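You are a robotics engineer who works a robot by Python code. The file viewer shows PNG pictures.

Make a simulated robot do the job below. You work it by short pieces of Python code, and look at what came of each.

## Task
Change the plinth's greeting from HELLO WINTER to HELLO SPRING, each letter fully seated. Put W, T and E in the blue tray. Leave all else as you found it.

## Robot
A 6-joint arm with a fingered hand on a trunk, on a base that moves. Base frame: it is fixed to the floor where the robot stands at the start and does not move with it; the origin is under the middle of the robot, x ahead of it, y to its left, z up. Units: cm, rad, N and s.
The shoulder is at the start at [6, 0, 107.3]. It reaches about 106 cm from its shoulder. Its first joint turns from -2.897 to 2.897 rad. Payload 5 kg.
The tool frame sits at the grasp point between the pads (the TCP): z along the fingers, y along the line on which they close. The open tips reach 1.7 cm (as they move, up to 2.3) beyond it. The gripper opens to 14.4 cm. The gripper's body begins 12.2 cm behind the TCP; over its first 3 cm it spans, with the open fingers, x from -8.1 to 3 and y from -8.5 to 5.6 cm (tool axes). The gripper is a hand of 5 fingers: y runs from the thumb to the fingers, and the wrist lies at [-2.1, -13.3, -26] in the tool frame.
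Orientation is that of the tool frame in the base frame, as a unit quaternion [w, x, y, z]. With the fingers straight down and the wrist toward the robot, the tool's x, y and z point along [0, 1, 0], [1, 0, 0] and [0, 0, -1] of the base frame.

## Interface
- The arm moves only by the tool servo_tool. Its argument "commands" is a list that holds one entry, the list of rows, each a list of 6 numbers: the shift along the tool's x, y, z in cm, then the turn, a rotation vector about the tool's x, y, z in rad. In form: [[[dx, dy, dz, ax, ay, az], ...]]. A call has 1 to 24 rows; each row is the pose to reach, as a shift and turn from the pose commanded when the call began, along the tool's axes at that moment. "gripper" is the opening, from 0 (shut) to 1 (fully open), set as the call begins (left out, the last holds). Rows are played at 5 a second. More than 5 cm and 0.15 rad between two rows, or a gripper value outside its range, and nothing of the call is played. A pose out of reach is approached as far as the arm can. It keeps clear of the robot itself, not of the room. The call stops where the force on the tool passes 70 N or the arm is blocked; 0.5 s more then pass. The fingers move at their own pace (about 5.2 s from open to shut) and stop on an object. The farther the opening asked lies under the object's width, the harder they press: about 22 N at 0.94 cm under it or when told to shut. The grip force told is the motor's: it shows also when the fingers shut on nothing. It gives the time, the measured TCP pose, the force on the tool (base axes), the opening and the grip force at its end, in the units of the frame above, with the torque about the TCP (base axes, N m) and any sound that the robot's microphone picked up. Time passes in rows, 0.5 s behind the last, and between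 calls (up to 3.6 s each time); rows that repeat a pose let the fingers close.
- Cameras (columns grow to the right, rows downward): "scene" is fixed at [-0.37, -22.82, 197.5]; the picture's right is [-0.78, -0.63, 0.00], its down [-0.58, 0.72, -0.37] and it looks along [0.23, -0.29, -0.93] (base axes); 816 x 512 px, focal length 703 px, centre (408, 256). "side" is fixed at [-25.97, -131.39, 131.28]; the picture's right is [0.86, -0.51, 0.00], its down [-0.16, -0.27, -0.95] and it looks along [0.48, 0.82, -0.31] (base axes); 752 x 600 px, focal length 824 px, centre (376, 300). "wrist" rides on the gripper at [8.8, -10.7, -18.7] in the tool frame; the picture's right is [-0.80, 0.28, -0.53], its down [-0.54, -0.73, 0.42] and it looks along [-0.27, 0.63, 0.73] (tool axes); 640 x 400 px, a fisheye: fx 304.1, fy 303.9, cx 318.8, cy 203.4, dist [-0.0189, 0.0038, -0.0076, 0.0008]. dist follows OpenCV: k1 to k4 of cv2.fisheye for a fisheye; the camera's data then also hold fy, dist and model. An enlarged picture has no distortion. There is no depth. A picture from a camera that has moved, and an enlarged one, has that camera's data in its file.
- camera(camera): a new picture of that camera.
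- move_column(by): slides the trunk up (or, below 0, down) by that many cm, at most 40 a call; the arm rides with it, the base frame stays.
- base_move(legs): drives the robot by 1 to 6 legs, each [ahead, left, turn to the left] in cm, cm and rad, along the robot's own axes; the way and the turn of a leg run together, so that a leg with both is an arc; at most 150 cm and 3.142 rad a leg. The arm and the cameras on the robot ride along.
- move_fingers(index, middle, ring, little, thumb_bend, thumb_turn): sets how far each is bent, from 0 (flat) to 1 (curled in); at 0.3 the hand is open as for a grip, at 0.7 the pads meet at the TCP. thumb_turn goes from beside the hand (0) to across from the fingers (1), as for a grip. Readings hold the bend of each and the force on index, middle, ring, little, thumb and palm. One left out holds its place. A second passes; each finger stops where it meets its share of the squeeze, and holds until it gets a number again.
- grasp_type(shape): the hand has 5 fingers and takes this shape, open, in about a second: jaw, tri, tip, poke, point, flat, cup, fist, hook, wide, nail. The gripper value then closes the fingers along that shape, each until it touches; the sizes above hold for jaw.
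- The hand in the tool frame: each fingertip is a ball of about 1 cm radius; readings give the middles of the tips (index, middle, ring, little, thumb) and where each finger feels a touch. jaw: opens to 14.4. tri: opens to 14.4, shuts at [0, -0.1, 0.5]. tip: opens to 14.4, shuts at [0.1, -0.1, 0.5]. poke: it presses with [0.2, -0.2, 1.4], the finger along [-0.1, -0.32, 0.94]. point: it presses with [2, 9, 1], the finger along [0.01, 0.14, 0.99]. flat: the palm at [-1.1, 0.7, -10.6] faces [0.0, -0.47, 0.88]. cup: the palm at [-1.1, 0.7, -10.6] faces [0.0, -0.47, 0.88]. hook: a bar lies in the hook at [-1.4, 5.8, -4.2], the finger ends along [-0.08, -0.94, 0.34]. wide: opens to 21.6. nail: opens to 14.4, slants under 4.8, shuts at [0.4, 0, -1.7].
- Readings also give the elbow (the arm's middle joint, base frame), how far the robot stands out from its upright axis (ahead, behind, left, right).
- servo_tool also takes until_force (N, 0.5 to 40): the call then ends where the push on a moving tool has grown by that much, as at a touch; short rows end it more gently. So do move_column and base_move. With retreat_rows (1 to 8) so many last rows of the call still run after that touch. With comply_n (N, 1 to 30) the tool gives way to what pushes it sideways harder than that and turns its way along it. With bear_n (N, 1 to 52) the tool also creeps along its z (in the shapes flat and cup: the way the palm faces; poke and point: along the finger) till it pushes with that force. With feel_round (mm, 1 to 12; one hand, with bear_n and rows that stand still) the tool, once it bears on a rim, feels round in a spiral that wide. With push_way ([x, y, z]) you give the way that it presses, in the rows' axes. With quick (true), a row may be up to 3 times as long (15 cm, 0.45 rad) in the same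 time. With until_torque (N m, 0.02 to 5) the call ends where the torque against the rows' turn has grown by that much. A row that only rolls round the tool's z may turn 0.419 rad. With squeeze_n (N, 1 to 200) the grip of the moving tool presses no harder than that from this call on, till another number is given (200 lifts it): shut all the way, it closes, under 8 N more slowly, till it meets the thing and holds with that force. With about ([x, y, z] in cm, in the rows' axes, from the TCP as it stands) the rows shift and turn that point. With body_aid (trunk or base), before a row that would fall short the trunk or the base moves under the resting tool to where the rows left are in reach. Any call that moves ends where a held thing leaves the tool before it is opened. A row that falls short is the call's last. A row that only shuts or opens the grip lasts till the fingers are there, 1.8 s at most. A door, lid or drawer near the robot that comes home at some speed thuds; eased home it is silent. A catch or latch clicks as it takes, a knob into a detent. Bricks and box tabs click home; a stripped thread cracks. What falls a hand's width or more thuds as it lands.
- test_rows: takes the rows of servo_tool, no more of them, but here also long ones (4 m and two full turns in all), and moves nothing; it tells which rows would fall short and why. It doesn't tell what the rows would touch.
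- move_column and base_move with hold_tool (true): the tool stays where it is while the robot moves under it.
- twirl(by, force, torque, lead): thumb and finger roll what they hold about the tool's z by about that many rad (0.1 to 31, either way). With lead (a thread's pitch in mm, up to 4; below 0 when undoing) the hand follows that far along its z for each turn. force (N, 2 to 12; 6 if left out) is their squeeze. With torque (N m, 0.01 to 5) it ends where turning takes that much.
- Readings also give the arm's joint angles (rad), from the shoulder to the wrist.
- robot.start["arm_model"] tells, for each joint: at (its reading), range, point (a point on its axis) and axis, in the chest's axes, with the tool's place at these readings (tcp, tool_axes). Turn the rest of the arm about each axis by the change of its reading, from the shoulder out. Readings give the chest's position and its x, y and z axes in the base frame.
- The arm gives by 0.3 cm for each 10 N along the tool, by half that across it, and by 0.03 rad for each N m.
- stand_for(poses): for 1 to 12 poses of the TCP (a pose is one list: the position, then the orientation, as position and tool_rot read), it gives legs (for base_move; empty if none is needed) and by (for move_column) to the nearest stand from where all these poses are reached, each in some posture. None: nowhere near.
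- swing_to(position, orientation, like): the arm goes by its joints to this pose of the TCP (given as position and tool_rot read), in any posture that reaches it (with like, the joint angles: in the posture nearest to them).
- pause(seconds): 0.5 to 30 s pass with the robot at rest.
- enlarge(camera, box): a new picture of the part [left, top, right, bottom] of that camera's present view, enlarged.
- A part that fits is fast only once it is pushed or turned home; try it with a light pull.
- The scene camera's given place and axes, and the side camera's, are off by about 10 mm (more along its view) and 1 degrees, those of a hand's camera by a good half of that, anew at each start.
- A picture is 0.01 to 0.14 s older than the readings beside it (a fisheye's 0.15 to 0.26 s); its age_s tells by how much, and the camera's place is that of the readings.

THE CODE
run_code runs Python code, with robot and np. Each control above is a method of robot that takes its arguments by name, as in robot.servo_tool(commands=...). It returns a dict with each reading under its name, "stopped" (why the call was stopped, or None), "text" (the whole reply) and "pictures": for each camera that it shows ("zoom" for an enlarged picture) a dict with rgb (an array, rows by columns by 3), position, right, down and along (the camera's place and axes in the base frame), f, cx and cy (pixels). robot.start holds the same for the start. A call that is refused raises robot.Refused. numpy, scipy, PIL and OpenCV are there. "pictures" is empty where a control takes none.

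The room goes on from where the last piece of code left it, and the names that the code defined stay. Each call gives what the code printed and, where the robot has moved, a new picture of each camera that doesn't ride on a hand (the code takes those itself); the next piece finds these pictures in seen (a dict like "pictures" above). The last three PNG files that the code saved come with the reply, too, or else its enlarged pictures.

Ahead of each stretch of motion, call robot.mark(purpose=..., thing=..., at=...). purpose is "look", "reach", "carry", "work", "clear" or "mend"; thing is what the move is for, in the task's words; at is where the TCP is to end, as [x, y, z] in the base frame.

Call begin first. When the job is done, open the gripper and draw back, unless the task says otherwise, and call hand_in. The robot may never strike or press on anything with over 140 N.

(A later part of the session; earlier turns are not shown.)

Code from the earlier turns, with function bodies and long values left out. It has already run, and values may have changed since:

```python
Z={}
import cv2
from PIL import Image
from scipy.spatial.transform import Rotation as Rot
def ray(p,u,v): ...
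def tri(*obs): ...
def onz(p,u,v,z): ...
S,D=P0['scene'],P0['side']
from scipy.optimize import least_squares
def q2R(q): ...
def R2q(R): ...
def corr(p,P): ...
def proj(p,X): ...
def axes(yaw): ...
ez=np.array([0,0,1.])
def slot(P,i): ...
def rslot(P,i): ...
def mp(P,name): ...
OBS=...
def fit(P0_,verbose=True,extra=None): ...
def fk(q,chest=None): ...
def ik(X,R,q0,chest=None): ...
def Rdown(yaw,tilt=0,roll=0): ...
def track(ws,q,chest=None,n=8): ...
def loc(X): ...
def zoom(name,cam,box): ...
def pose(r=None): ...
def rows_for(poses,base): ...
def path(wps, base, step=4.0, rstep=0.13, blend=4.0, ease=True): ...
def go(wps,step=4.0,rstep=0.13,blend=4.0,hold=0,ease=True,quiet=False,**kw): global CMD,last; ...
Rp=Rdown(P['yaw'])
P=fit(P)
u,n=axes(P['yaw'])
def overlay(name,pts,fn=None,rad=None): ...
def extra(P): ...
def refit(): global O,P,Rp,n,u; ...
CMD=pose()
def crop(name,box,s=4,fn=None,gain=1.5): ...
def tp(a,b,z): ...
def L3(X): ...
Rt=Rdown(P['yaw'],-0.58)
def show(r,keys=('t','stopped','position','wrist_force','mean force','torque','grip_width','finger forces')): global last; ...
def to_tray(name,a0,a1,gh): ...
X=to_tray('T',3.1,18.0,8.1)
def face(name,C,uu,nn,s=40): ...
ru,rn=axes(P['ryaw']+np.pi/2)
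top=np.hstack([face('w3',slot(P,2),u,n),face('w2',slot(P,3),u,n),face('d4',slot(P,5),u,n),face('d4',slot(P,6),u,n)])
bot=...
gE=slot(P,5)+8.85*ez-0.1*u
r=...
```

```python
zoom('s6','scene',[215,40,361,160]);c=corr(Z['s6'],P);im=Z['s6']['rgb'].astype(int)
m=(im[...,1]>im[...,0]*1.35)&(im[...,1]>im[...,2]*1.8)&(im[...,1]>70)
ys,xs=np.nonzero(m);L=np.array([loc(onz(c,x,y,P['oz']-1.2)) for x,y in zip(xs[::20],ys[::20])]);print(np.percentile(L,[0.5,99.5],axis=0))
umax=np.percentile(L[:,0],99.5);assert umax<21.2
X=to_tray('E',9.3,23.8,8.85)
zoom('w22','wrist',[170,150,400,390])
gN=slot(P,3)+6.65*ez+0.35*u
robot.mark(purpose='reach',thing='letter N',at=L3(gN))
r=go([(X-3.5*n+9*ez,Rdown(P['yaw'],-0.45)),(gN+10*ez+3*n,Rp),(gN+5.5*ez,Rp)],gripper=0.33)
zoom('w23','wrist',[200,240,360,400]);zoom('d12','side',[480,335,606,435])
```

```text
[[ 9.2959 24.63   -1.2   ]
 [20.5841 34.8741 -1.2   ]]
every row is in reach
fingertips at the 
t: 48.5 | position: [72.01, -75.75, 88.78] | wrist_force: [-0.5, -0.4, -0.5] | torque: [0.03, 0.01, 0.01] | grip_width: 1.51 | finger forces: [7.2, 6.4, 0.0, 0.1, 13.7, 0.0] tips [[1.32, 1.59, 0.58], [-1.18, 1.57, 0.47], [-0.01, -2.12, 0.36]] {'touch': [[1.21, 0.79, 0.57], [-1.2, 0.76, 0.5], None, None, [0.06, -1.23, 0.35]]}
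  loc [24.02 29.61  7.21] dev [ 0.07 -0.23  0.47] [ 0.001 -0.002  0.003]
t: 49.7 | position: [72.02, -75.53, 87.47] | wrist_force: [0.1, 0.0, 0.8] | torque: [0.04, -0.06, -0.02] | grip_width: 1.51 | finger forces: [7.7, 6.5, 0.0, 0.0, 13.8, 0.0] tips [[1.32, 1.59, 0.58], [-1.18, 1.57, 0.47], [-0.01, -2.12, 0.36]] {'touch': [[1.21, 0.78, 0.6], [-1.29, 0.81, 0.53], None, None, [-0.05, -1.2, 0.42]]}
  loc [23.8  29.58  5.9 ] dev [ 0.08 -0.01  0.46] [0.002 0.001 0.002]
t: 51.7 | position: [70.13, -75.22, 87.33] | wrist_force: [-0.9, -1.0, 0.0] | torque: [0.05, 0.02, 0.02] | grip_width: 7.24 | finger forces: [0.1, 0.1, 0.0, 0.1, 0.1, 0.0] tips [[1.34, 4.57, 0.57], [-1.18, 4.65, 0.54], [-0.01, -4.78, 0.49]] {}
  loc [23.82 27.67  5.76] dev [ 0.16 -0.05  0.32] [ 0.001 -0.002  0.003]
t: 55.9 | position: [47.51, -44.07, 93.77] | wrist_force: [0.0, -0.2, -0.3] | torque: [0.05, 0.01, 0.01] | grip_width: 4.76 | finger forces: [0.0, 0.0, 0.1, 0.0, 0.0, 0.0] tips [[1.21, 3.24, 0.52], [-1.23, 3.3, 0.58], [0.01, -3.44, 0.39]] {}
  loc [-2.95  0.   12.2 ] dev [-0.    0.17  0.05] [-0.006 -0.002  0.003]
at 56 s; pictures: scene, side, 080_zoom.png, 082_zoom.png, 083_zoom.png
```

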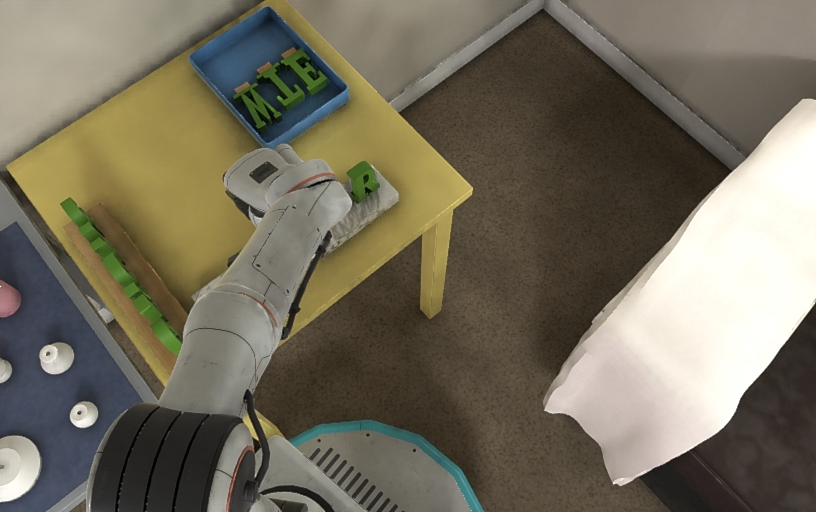

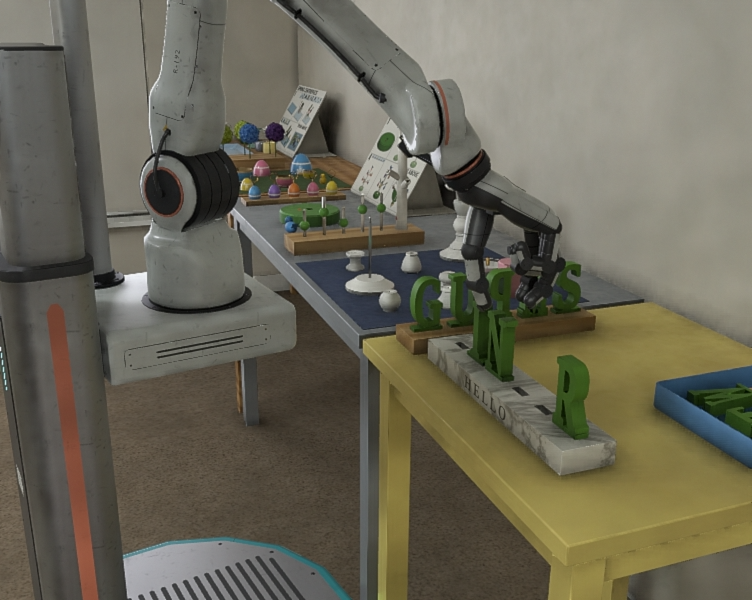

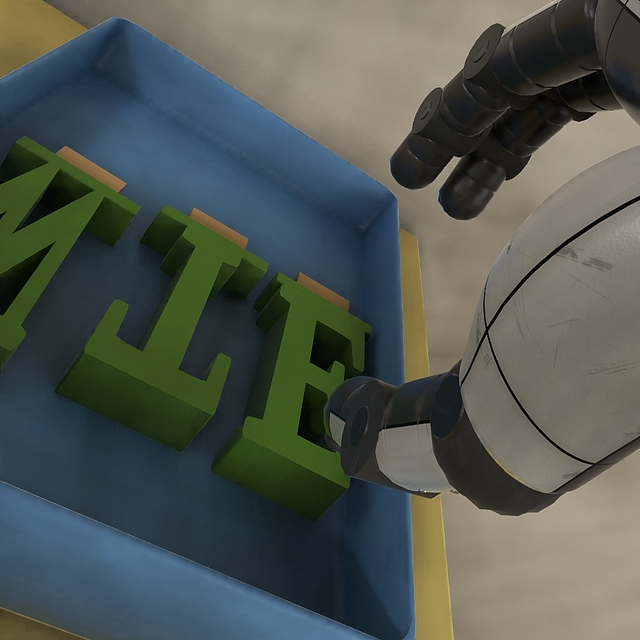

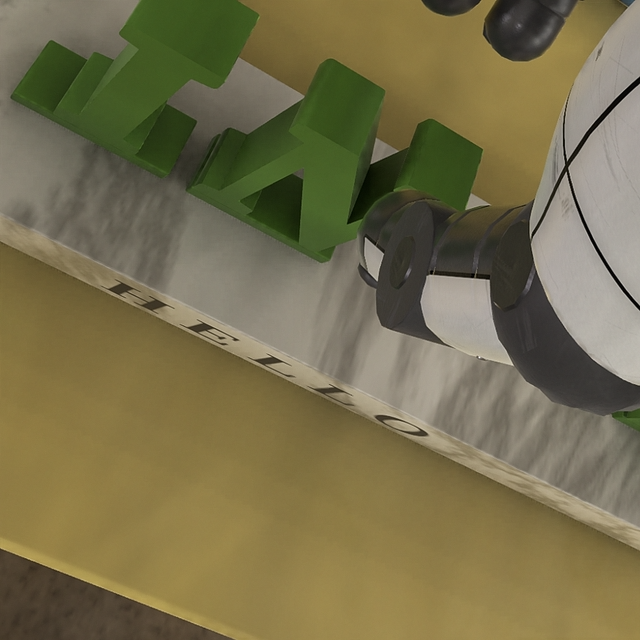

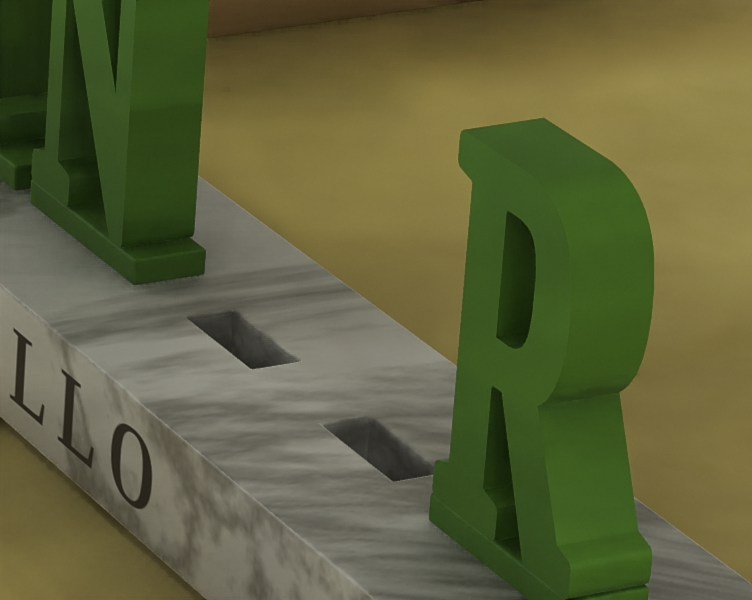

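```python
from scipy.ndimage import map_coordinates,gaussian_filter1d
def cls(c):
    s=c.sum()+1e-6;g=(c[1]-(c[0]+c[2])/2)/s;o=(c[0]-c[1])/s;y=(c[1]-c[2])/s
    if g>0.17 and o<-0.06: return 'g'
    if o>0.075 and y>0.05: return 't'
    if y>0.13 and -0.03<o<=0.075: return 'y'
    if abs(g)<0.09 and y<0.13: return 'm'
    return '?'
OKE={'green':lambda a,b:cls(a)=='g' and cls(b) in 'mty' and b.sum()>90,
     'tenon':lambda a,b:cls(a)=='t' and cls(b) in 'mg',
     'hole':lambda a,b:cls(a)=='m' and cls(b)=='m' and b.sum()>a.sum()*1.18,
     'pl':lambda a,b:cls(a)=='m' and cls(b) in 'y',
     'rk':lambda a,b:cls(a)=='t' and cls(b) in 'y'}
def snap(name,c,A,B,I,kind,R=7,seg=16):
    im=Z[name].setdefault('f32',Z[name]['rgb'].astype(np.float32));a,b,i=proj(c,A),proj(c,B),proj(c,I)
    Ln=np.linalg.norm(b-a)
    if Ln<9 or Ln>5000: return []
    t=(b-a)/Ln;nn=np.array([-t[1],t[0]])
    if (i-a)@nn>0: nn=-nn
    m=min(4,Ln*0.25);k=max(1,int((Ln-2*m)/seg));out=[];ds=np.arange(-R-5,R+5.01,.25)
    for j in range(k):
        ss=np.linspace(m+(Ln-2*m)*j/k,m+(Ln-2*m)*(j+1)/k,10)
        q=a+ss[:,None,None]*t+ds[None,:,None]*nn
        if q.min()<0 or q[...,0].max()>im.shape[1]-1 or q[...,1].max()>im.shape[0]-1: continue
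        pr=np.stack([map_coordinates(im[...,h],[q[...,1],q[...,0]],order=1).mean(0) for h in range(3)],1)
        g=np.linalg.norm(gaussian_filter1d(pr,3,axis=0,order=1),axis=1);best=None
        for e in range(20,len(ds)-20):
            if g[e]>=g[e-1] and g[e]>g[e+1] and g[e]>1.0 and OKE[kind](pr[e-14:e-8].mean(0),pr[e+9:e+15].mean(0)):
                if best is None or g[e]>g[best]: best=e
        if best is not None: out.append(a+ss.mean()*t+ds[best]*nn)
    return out
P.update(hl=3.1,hw=1.3,hu=0.,hn=0.,tl=3.0,tw=1.2,th=1.5)
def box_edges(C,Rm,sx,sy,z0,z1,spec,kind):
    def pt(s): return C+Rm@np.array([sx/2*(1 if s[2]=='R' else -1),sy/2*(1 if s[1]=='B' else -1),z1 if s[0]=='t' else z0])
    I=C+Rm@np.array([0,0,(z0+z1)/2])
    return [(pt(s[:3]),pt(s[4:]),I,kind) for s in spec]
def frame(P): a,b=axes(P['yaw']);return np.stack([a,b,ez],1)
def hole(P,i): F=frame(P);return slot(P,i)+F@[P['hu'],P['hn'],0]
def static_edges(P,cam,holes):
    F=frame(P);E=[]
    for i in holes: E+=box_edges(hole(P,i),F,P['hl'],P['hw'],0,0,['tFL-tFR','tFR-tBR','tBR-tBL','tBL-tFL'],'hole')
    sp=['bFL-bFR','tBL-tBR','tFR-tBR','bFL-bBL'] if cam=='wrist' else ['bFL-bFR','tBL-tBR','bFR-bBR','tBR-bBR']
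    Oo=np.array([P['ox'],P['oy'],P['oz']])
    for A,B,I,k in box_edges(Oo,F,P['L'],P['W'],-P['H'],0,sp,'pl'): E.append((A,B,I,k))
    return E
def letter_edges(P,cam,C,Rm):
    if cam=='wrist':
        return box_edges(C,Rm,P['fl'],P['ft'],0,P['fh'],['bFL-bFR','bFL-bBL','tBL-tBR','tFR-tBR'],'green')+box_edges(C,Rm,P['tl'],P['tw'],-P['th'],0,['bFL-bFR'],'tenon')
    return box_edges(C,Rm,P['fl'],P['ft'],0,P['fh'],['bFL-bFR','bFR-bBR','bFL-tFL','bBR-tBR'],'green')+box_edges(C,Rm,P['tl'],P['tw'],-P['th'],0,['bFL-bFR','bFR-bBR','bFL-tFL','bBR-tBR'],'tenon')
def ldist(c,A,B,pts):
    a,b=proj(c,A),proj(c,B);t=(b-a)/np.linalg.norm(b-a);return (np.array(pts)-a)@np.array([-t[1],t[0]])
def jig(c,d):
    q=dict(c);Rr=Rot.from_rotvec(d[3:]).as_matrix();q['position']=c['position']+d[:3]
    for k in ('right','down','along'): q[k]=Rr@c[k]
    return q
def lpose(P,x): F=frame(P);return np.array([P['ox'],P['oy'],P['oz']])+F@x[:3],F@Rot.from_rotvec(x[3:]).as_matrix()
def solve(shots,free=(),rounds=(14,6,3),use_obs=False):
    # shot: dict(ims, holes, x (letter pose or None), d (wrist pose error))
    global P
    def unpack(v):
        Q=dict(P);Q.update(zip(free,v[:len(free)]));return Q,v[len(free):].reshape(-1,12)
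    def eds(Q,s,w,im):
        cam=Z[im]['cam'];c=corr(Z[im],Q)
        if cam=='wrist': c=jig(c,w[6:])
        E=static_edges(Q,cam,s['holes'])
        if s.get('x0') is not None: E=E+letter_edges(Q,cam,*lpose(Q,w[:6]))
        return c,E
    v=np.r_[[P[k] for k in free],np.concatenate([np.r_[s.get('x',s['x0']) if s.get('x0') is not None else np.zeros(6),s.get('d',np.zeros(6))] for s in shots])]
    for R_ in rounds:
        Q,W=unpack(v);M={}
        for s,w in zip(shots,W):
            for im in s['ims']:
                c,E=eds(Q,s,w,im);M[im]=[snap(im,c,*e,R=R_,seg=50 if e[3]=='pl' else 16) for e in E]
        def res(v):
            Q,W=unpack(v);r=[]
            for s,w in zip(shots,W):
                for im in s['ims']:
                    c,E=eds(Q,s,w,im)
                    for e,pts in zip(E,M[im]):
                        if pts: r+=list(ldist(c,e[0],e[1],pts)/(1.5 if e[3]=='green' else 1.0))
                x0=s['x0'] if s.get('x0') is not None else np.zeros(6)
                r+=list((w[:6]-x0)/[.5,.5,.5,.03,.03,.05])+list(w[6:]/[.12,.12,.12,.003,.003,.003])
            if use_obs:
                for im,o in OBS.items():
                    c=corr(Z[im],Q)
                    for nme,uv in o.items(): r+=list((proj(c,mp(Q,nme))-uv)/(6 if im[0]=='w' else 2.5))
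                for c,s_ in (('scene',1),('side',1),('wrist',.55)):
                    r+=[Q[c+'0']/(.6*s_),Q[c+'1']/(.6*s_),Q[c+'2']/s_]+[Q[c+str(i)]/(.011*s_) for i in (3,4,5)]
                r+=list(np.array(extra(Q))/2)
            return np.array(r)
        so=least_squares(res,v,loss='cauchy',f_scale=max(1.2,R_/4),x_scale='jac',max_nfev=25);v=so.x
    Q,W=unpack(v);P=Q
    for s,w in zip(shots,W):
        s['x']=w[:6].copy();s['d']=w[6:].copy();s['draw']={im:(*eds(Q,s,w,im),M[im]) for im in s['ims']}
    return np.median(np.abs(so.fun))
def draw(s,im,box=None,k=2,gain=1.5):
    c,E,M=s['draw'][im];I=np.clip(Z[im]['rgb']*gain,0,255).astype(np.uint8)
    box=box or (0,0,I.shape[1],I.shape[0]);I=cv2.resize(I[box[1]:box[3],box[0]:box[2]],None,fx=k,fy=k,interpolation=cv2.INTER_CUBIC)
    f=lambda q:tuple(int(round(v)) for v in ((np.array(q)-box[:2]+.5)*k-.5))
    for e,pts in zip(E,M):
        cv2.line(I,f(proj(c,e[0])),f(proj(c,e[1])),{'hole':(0,255,255),'pl':(0,0,255),'green':(255,255,0),'tenon':(255,0,255)}[e[3]],1)
        for q in pts: cv2.circle(I,f(q),2,(255,0,0),-1)
    return I
SH=[dict(ims=['w11','w12','d7'],holes=[1],x0=np.array([-15.55,-.22,4.2,0,0,0])),
    dict(ims=['w17','d8'],holes=[1,4],x0=np.array([3.1,0,4.1,0,0,0])),
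    dict(ims=['w21','d11'],holes=[4,5],x0=np.array([9.5,0,3.7,0,0,0])),
    dict(ims=['w20','d12'],holes=[4,5]),dict(ims=['w19','d9'],holes=[1,4]),dict(ims=['d4','w4'],holes=[])]
import time;t0=time.time()
print(solve(SH,rounds=(16,8)))
for s in SH: print(s['x'].round(3),s['d'].round(3))
free=[k for k in P if k not in ('fo',)]
print(solve(SH,free=free,rounds=(7,3),use_obs=True),time.time()-t0)
print({k:round(v,3) for k,v in P.items()})
for s in SH: print(s['x'].round(3),s['d'].round(3))
Image.fromarray(draw(SH[2],'w21',(0,100,640,640))).save('a.png');Image.fromarray(draw(SH[2],'d11',(150,200,500,520),3)).save('b.png');Image.fromarray(draw(SH[0],'d7',(150,200,500,520),3)).save('c.png')
```

```text
0.37039969665758593
[-1.5741e+01 -6.0000e-02  4.0980e+00 -8.0000e-03  2.0000e-02  0.0000e+00] [ 0.511  0.007 -0.229  0.001  0.008 -0.001]
[ 3.091e+00  1.910e-01  4.002e+00 -3.000e-03  4.000e-03  2.000e-02] [ 0.205  0.044 -0.365  0.    -0.001  0.002]
[ 9.481e+00  1.140e-01  3.685e+00 -1.000e-03  1.000e-03  2.700e-02] [ 0.128  0.205 -0.058 -0.01  -0.002 -0.002]
[0. 0. 0. 0. 0. 0.] [ 0.261  0.11   0.005 -0.004  0.003  0.001]
[0. 0. 0. 0. 0. 0.] [ 0.079 -0.013  0.022 -0.001  0.    -0.002]
[0. 0. 0. 0. 0. 0.] [ 0.022 -0.05  -0.108 -0.001 -0.    -0.   ]
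0.18176017581004816 27.098230600357056
{'ox': np.float64(46.995), 'oy': np.float64(-47.006), 'oz': np.float64(81.558), 'yaw': np.float64(-0.174), 'L': np.float64(40.264), 'W': np.float64(8.01), 'H': np.float64(3.386), 'p': np.float64(6.252), 'fl': np.float64(5.374), 'ft': np.float64(1.967), 'fh': np.float64(0.661), 'fo': np.float64(0.036), 'LH': np.float64(9.31), 'iw': np.float64(2.747), 'rx': np.float64(63.933), 'ry': np.float64(-23.048), 'ryaw': np.float64(-0.171), 'rL': np.float64(36.2), 'rW': np.float64(7.939), 'rH': np.float64(2.623), 'rp': np.float64(7.055), 'rfo': np.float64(0.043), 'scene0': np.float64(-0.473), 'scene1': np.float64(0.62), 'scene2': np.float64(0.364), 'scene3': np.float64(0.004), 'scene4': np.float64(-0.013), 'scene5': np.float64(-0.011), 'side0': np.float64(0.342), 'side1': np.float64(0.575), 'side2': np.float64(-0.235), 'side3': np.float64(-0.008), 'side4': np.float64(0.003), 'side5': np.float64(-0.006), 'wrist0': np.float64(0.489), 'wrist1': np.float64(-0.208), 'wrist2': np.float64(-0.169), 'wrist3': np.float64(0.012), 'wrist4': np.float64(-0.001), 'wrist5': np.float64(-0.007), 'hl': np.float64(3.122), 'hw': np.float64(1.29), 'hu': np.float64(0.043), 'hn': np.float64(-0.052), 'tl': np.float64(2.999), 'tw': np.float64(1.213), 'th': np.float64(1.477)}
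[-1.5709e+01 -1.6200e-01  4.1680e+00 -1.0000e-03  1.9000e-02  3.0000e-03] [ 0.085  0.007 -0.06   0.002 -0.001 -0.001]
[ 3.145  0.16   4.061 -0.009 -0.007  0.019] [ 0.152  0.034 -0.195  0.002 -0.     0.002]
[ 9.533e+00  4.700e-02  3.790e+00 -8.000e-03 -5.000e-03  2.200e-02] [-0.006 -0.048  0.019 -0.003 -0.004 -0.001]
[ 0.  0.  0. -0. -0. -0.] [ 0.091  0.02   0.024 -0.001 -0.002  0.   ]
[-0.  0.  0. -0.  0.  0.] [-0.004 -0.02   0.066 -0.001 -0.    -0.002]
[-0.  0. -0.  0. -0.  0.] [-0.026 -0.014  0.103 -0.     0.    -0.001]
at 56 s; pictures: a.png, b.png, c.png
```

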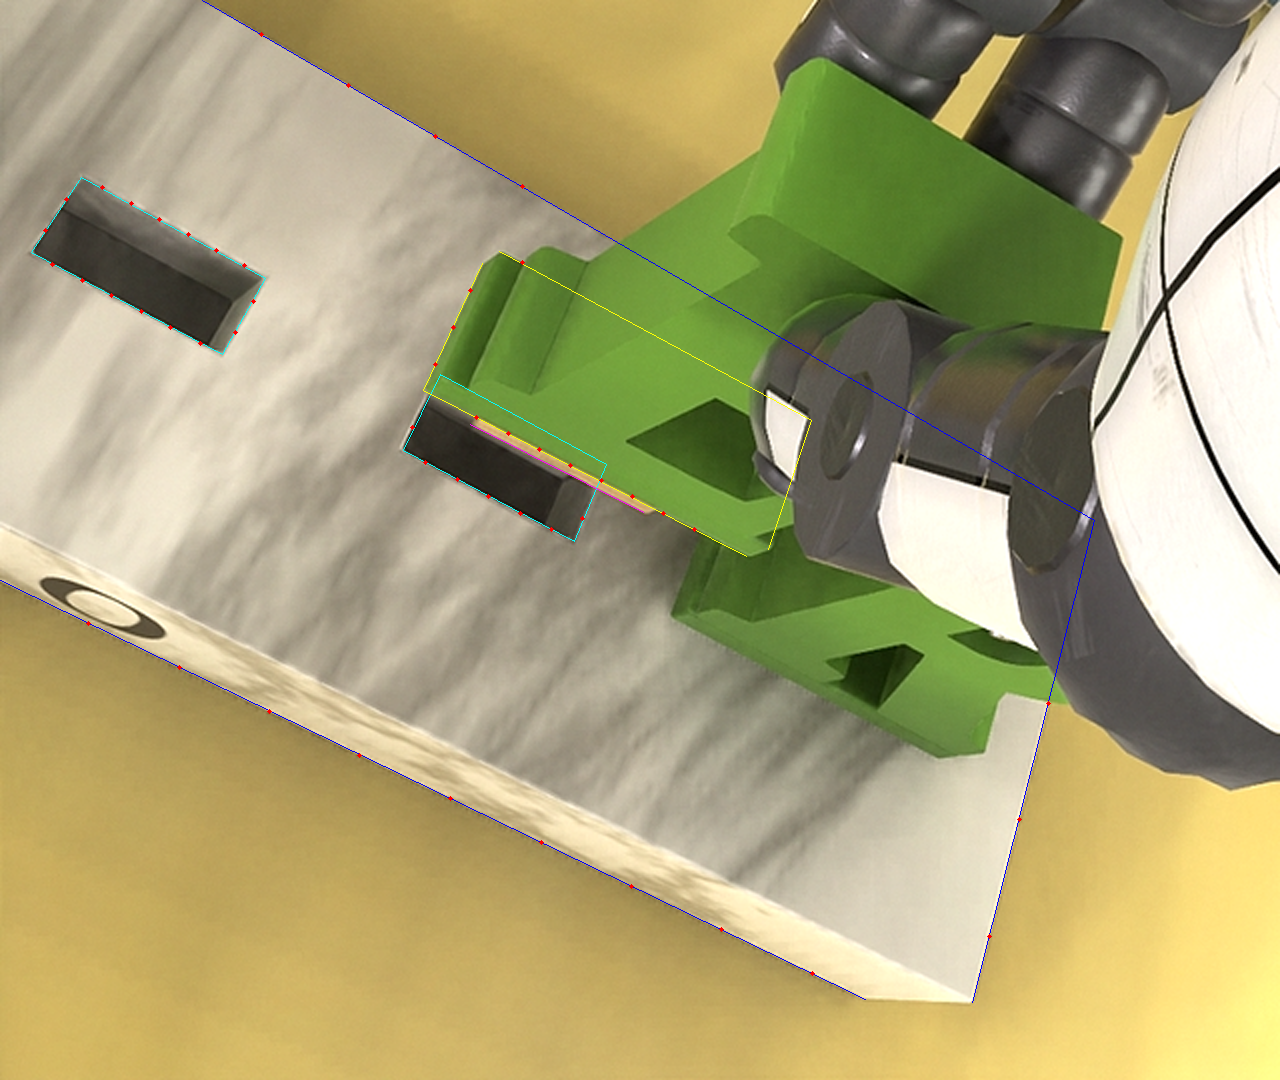

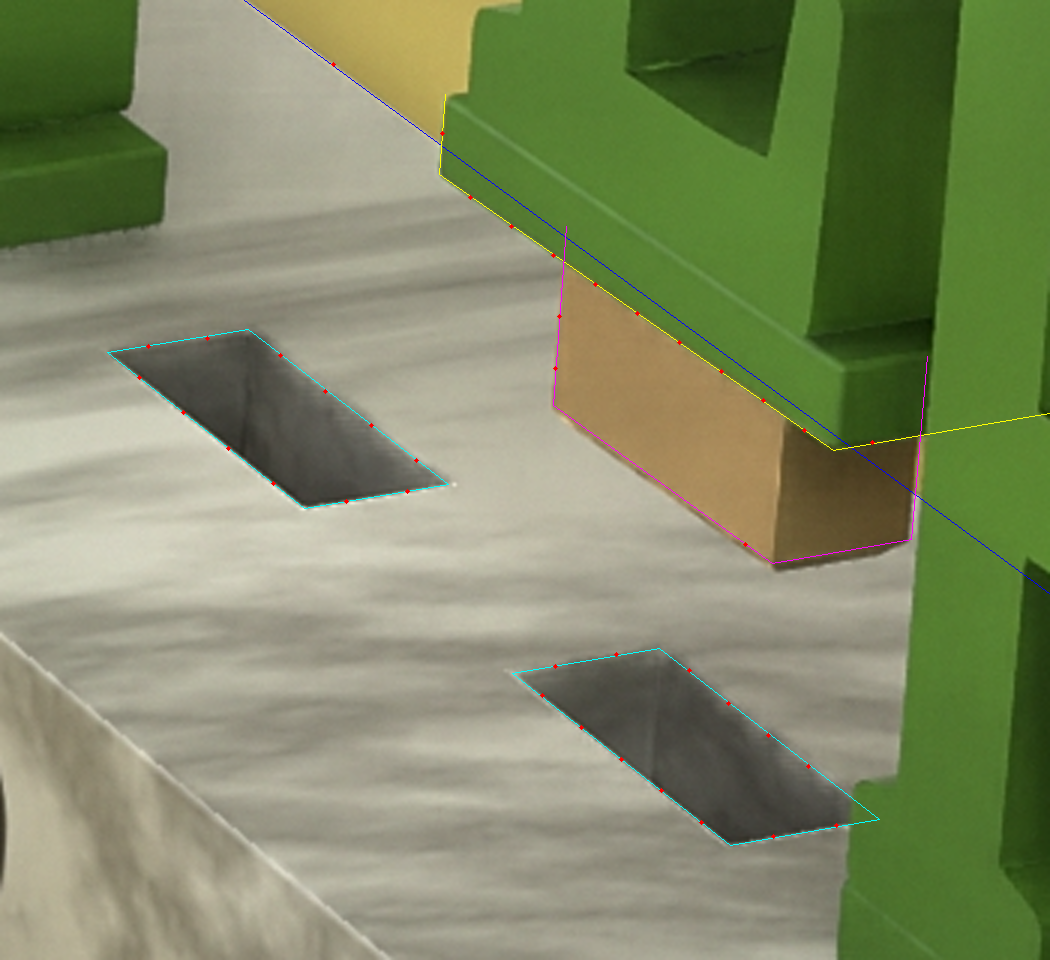

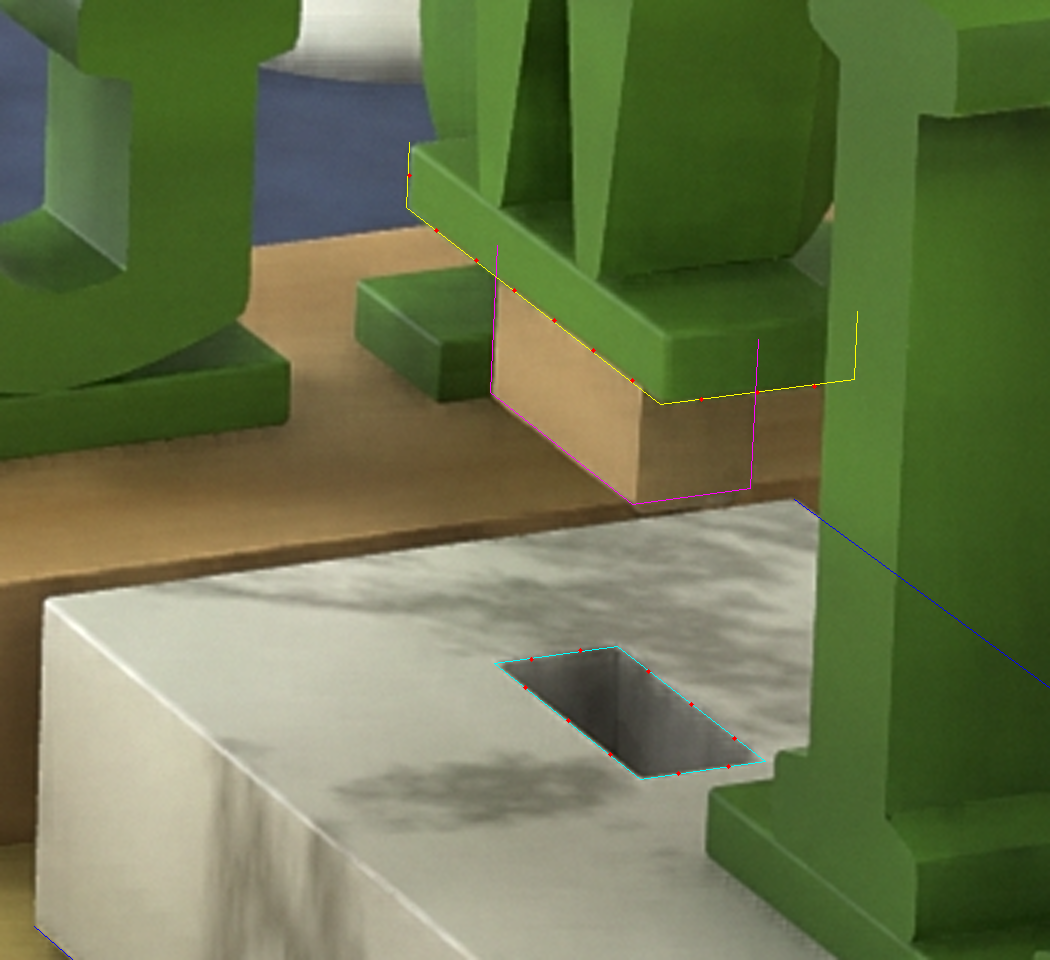

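```python
np.set_printoptions(suppress=True)
u,n=axes(P['yaw']);O=np.array([P['ox'],P['oy'],P['oz']]);F=frame(P);Rp=Rdown(P['yaw']-0.012)
CNT=[100]
def measure(x0,holes,target=None,pics=True):
    CNT[0]+=1;a,b='w%d'%CNT[0],'d%d'%CNT[0];x0=np.r_[x0,np.zeros(6-len(x0))]
    zoom(a,'wrist',[200,220,350,370])
    q=proj(corr(D,P),O+F@x0[:3]);zoom(b,'side',[q[0]-63,q[1]-55,q[0]+63,q[1]+45])
    s=dict(ims=[a,b],holes=holes,x0=x0);e=solve([s],rounds=(14,8,4,3))
    print('letter',s['x'].round(3),'cam',s['d'].round(3),'res',round(e,2),'pts',[sum(map(len,s['draw'][k][2])) for k in (a,b)])
    if target:
        C,Rm=lpose(P,s['x']);print('  tenon tip off the mortise',(F.T@(C-Rm[:,2]*1.6-hole(P,target))).round(3))
    if pics:
        A=draw(s,a,(120,100,480,460),2);B=draw(s,b,(196,120,556,480),2)
        Image.fromarray(np.hstack([A,B])).save('m%d.png'%CNT[0])
    return s
def aim(s,target,h,tilt=True):
    # commanded tool pose that puts the held letter's foot h above the mortise, upright
    C,Rm=lpose(P,s['x']);dR=F@Rm.T
    if not tilt: dR=Rot.from_rotvec([0,0,Rot.from_matrix(dR).as_rotvec()[2]]).as_matrix()
    T=C-1.6*Rm[:,2];X=pose()[0]
    Xn=hole(P,target)+(h-1.6)*ez+dR@(X-T)
    return CMD[0]+(Xn-X),dR@CMD[1]
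def pick(name,g,R,lift=2.8,sq=20):
    robot.mark(purpose='reach',thing='letter '+name,at=L3(g))
    r=go([(g,R)],step=2.0,gripper=0.25);assert not r['stopped']
    r=go([],hold=2,gripper=0,squeeze_n=sq)
    assert 1.0<r['grip_width']<2.4 and min(r['finger forces'][:2])>2
    robot.mark(purpose='work',thing='letter '+name,at=L3(g+lift*ez))
    r=go([(g+lift*ez,R)],step=0.6,until_force=12);return r
gN=slot(P,3)+6.6*ez+0.4*u+0.1*n
r=pick('N',gN,Rp)
s=measure(F.T@(hole(P,3)-O)+[0,0,2.8],[1,3,4,5],3)
```

```text
t: 57.2 | position: [47.73, -44.4, 88.22] | wrist_force: [-0.2, -0.3, 0.3] | torque: [-0.02, 0.02, -0.02] | grip_width: 3.63 | finger forces: [0.1, 0.0, 0.0, 0.0, 0.0, 0.0] tips [[1.22, 2.7, 0.6], [-1.16, 2.78, 0.6], [0.0, -2.95, 0.44]] {}
  loc [-2.69  0.27  6.66] dev [ 0.13 -0.06  0.06] [-0.003  0.    -0.002]
t: 59.1 | position: [47.73, -44.39, 88.25] | wrist_force: [0.4, -0.4, 0.5] | mean force: [-0.06, -0.01, 0.32] | torque: [-0.04, 0.01, 0.01] | grip_width: 1.49 | finger forces: [10.0, 9.1, 0.0, 0.0, 19.3, 0.1] tips [[1.18, 1.35, 0.48], [-1.35, 1.52, 0.5], [0.01, -2.16, 0.42]] {'touch': [[1.15, 0.79, 0.58], [-1.32, 0.69, 0.53], None, None, [0.03, -1.3, 0.53]]}
  loc [-2.7   0.27  6.69] dev [ 0.13 -0.05  0.09] [-0.004 -0.001 -0.002]
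t: 60.9 | position: [47.69, -44.37, 91.13] | wrist_force: [-1.1, 0.0, -0.3] | torque: [-0.05, 0.0, 0.03] | grip_width: 1.43 | finger forces: [9.2, 9.5, 0.0, 0.1, 18.6, 0.0] tips [[1.33, 1.42, 0.61], [-1.22, 1.54, 0.61], [0.01, -2.16, 0.42]] {'touch': [[1.29, 0.7, 0.47], [-1.2, 0.67, 0.49], None, None, [0.02, -1.28, 0.41]]}
  loc [-2.72  0.23  9.57] dev [ 0.09 -0.03  0.17] [-0.004 -0.001 -0.002]
letter [-3.063 -0.044  2.95  -0.03  -0.005  0.006] cam [ 0.199 -0.01  -0.085  0.    -0.001  0.   ] res 0.21 pts [55, 61]
  tenon tip off the mortise [ 0.027 -0.076  1.351]
at 61 s; pictures: scene, side, m101.png
```

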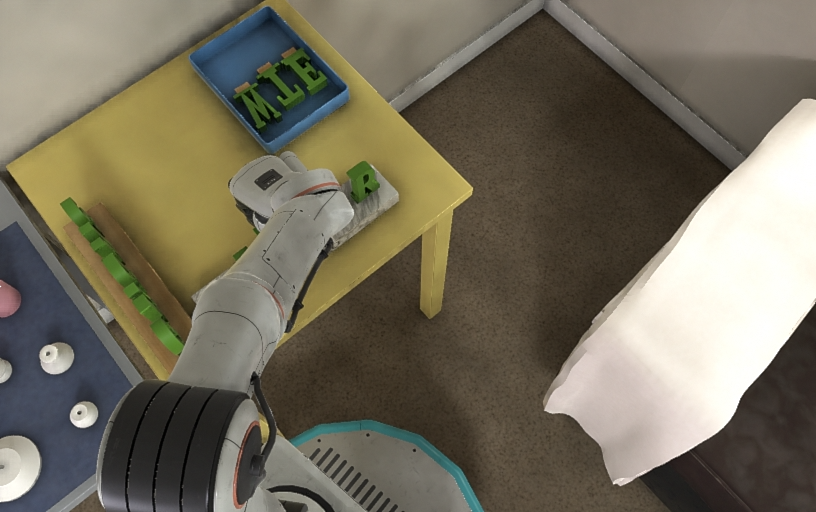

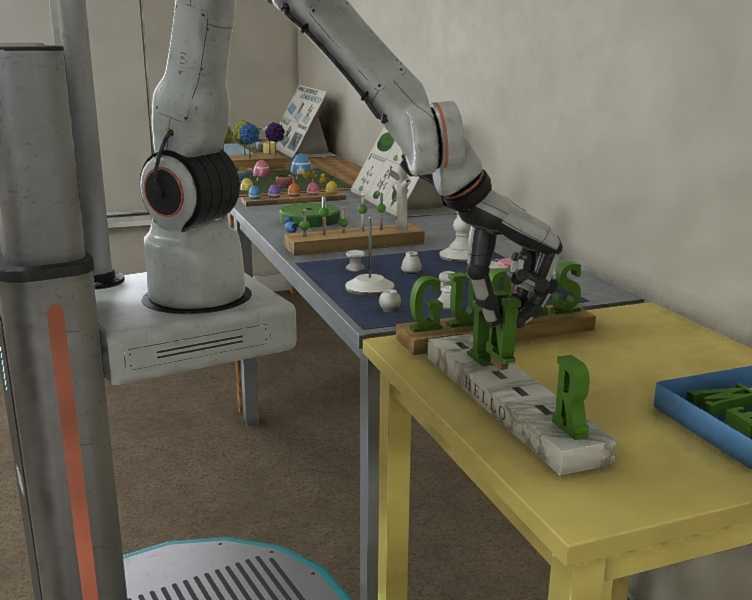

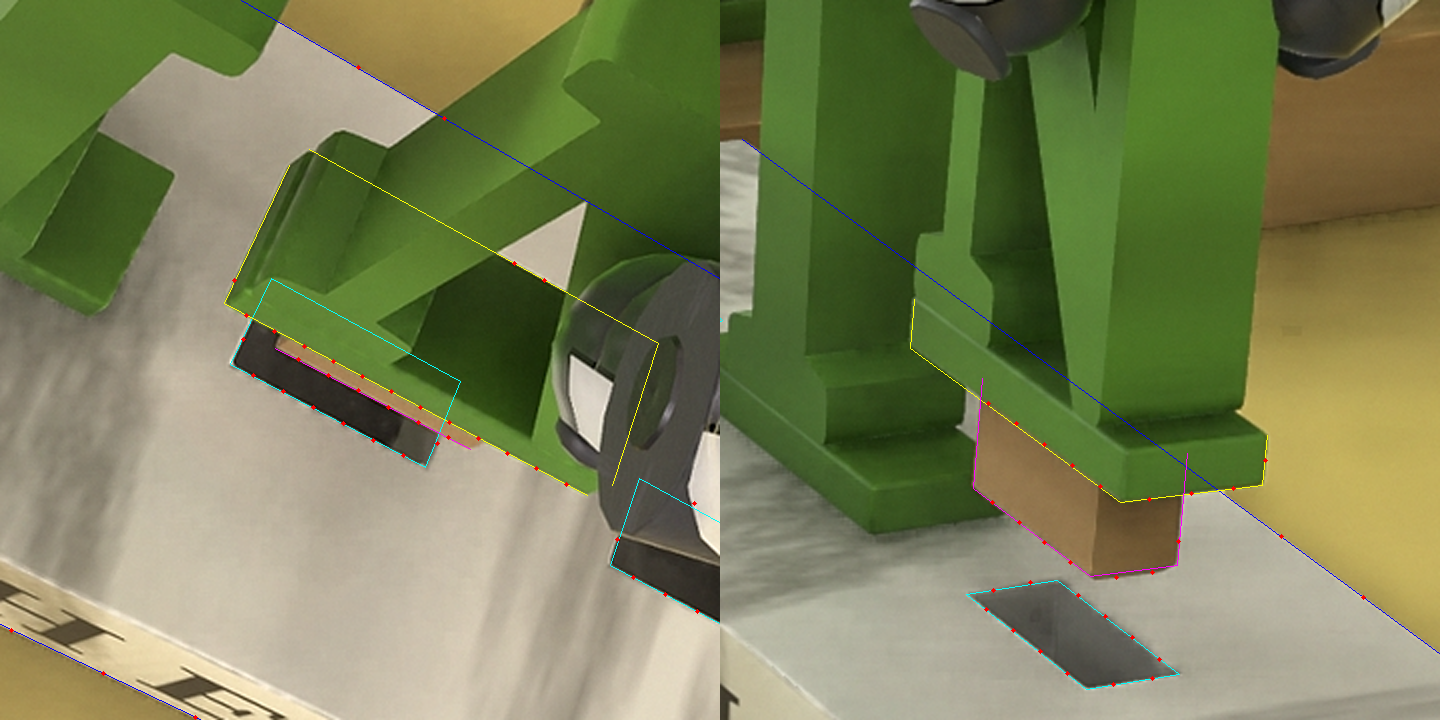

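```python
Xa,Ra=aim(s,5,2.1)
robot.mark(purpose='carry',thing='letter N',at=L3(Xa-2.1*ez))
r=go([(Xa+0.9*ez-0.5*u,Ra),(Xa,Ra)],step=2.5)
s=measure(F.T@(hole(P,5)-O)+[0,0,2.1],[1,3,4,5],5)
zoom('d13','side',[490,290,630,440]);Image.fromarray(Z['d13']['rgb']).save('d13.png')
```

```text
t: 63.1 | position: [45.25, -56.76, 90.34] | wrist_force: [0.7, -0.1, 0.3] | torque: [-0.02, 0.02, 0.02] | grip_width: 1.43 | finger forces: [9.3, 9.1, 0.1, 0.1, 18.7, 0.0] tips [[1.33, 1.42, 0.61], [-1.22, 1.54, 0.61], [0.12, -2.2, 0.45]] {'touch': [[1.3, 0.68, 0.52], [-1.18, 0.68, 0.44], None, None, [0.06, -1.34, 0.39]]}
  loc [ 9.91 -0.03  8.78] dev [-0.02 -0.12  0.23] [-0.001 -0.005  0.001]
letter [ 9.507 -0.154  2.157 -0.008  0.001 -0.012] cam [ 0.196 -0.109 -0.107 -0.001 -0.    -0.   ] res 0.22 pts [63, 65]
  tenon tip off the mortise [ 0.084 -0.15   0.557]
at 63 s; pictures: scene, side, m102.png, d13.png
```

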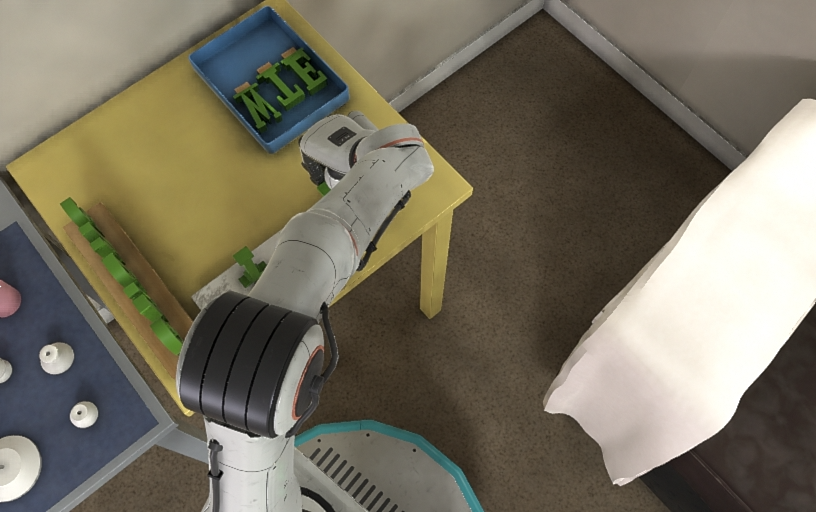

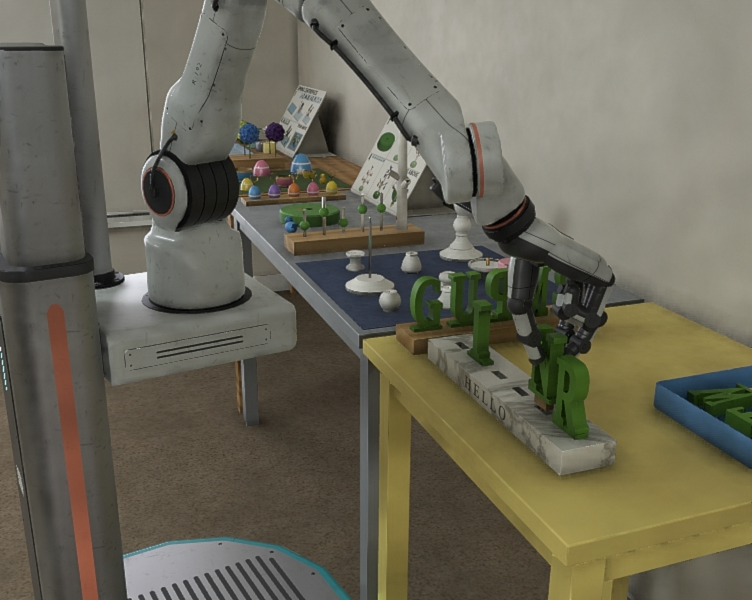

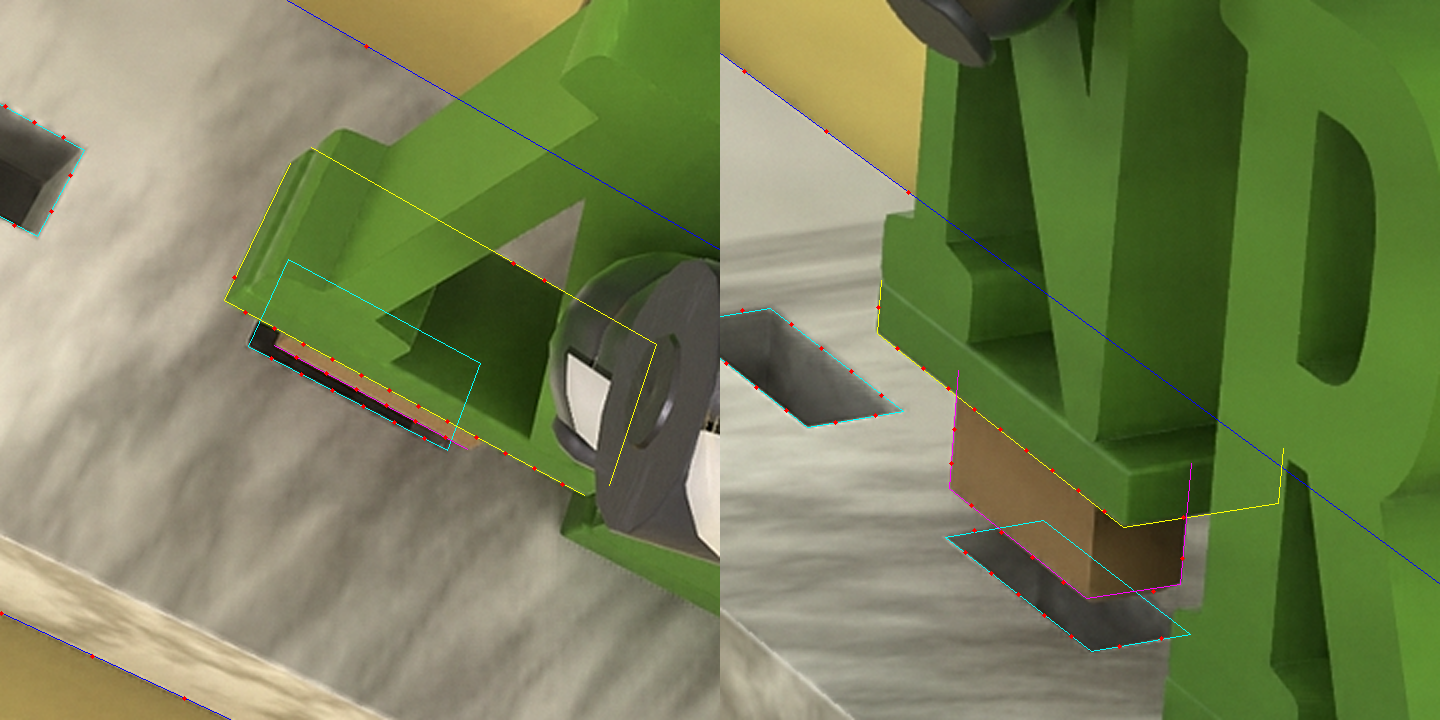

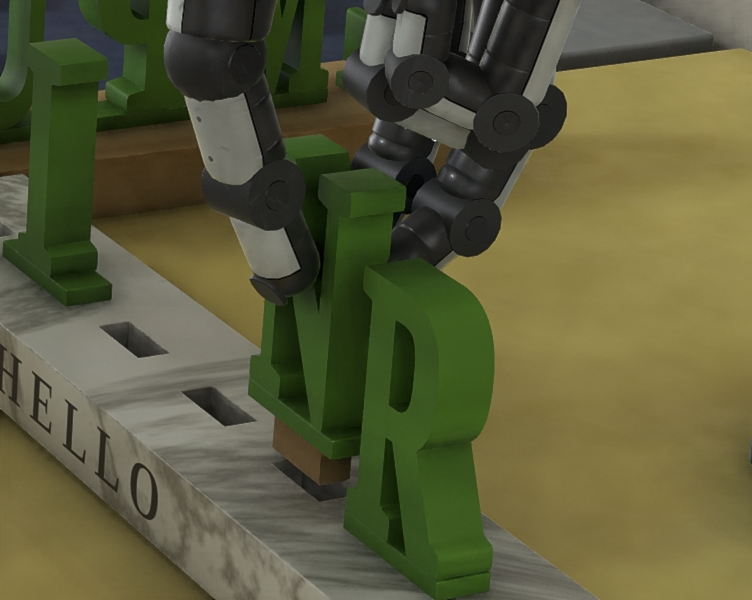

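```python
def insert(name,s,k,holes):
    Xa,Ra=aim(s,k,1.8)
    robot.mark(purpose='work',thing='letter '+name,at=L3(Xa-1.9*ez))
    r=go([(Xa,Ra),(Xa-2.0*ez,Ra)],step=0.25,rstep=0.02,blend=0.1,ease=False,until_force=6)
    h=s['x'][2]+(pose()[0]-Z[s['ims'][0]]['pose'][0])[2]
    return measure(F.T@(hole(P,k)-O)+[0,0,max(h,0)],holes,k)
s=insert('N',s,5,[1,3,4])
```

```text
t: 65.8 | stopped: stopped in row 10: the force on the tool changed by as much as was asked; the commanded pose now lies on the row's line, as far along as the tool got | position: [45.51, -56.64, 88.31] | wrist_force: [-0.7, -0.8, 2.2] | torque: [0.01, 0.0, -0.03] | grip_width: 1.37 | finger forces: [9.9, 8.9, 0.0, 0.1, 19.4, 0.0] tips [[1.33, 1.42, 0.61], [-1.21, 1.45, 0.44], [0.12, -2.2, 0.45]] {'touch': [[1.33, 0.73, 0.59], [-1.16, 0.72, 0.49], None, None, [0.08, -1.32, 0.41]], 'stopped in row 10': "the force on the tool changed by as much as was asked; the commanded pose now lies on the row's line, as far along as the tool got"}
  loc [9.75 0.2  6.75] dev [0. 0. 0.] [0. 0. 0.]
letter [ 9.398  0.003  0.06  -0.003  0.005 -0.019] cam [ 0.229 -0.029 -0.041 -0.001 -0.001  0.   ] res 0.18 pts [47, 46]
  tenon tip off the mortise [-0.031  0.014 -1.54 ]
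at 66 s; pictures: scene, side, m103.png
```

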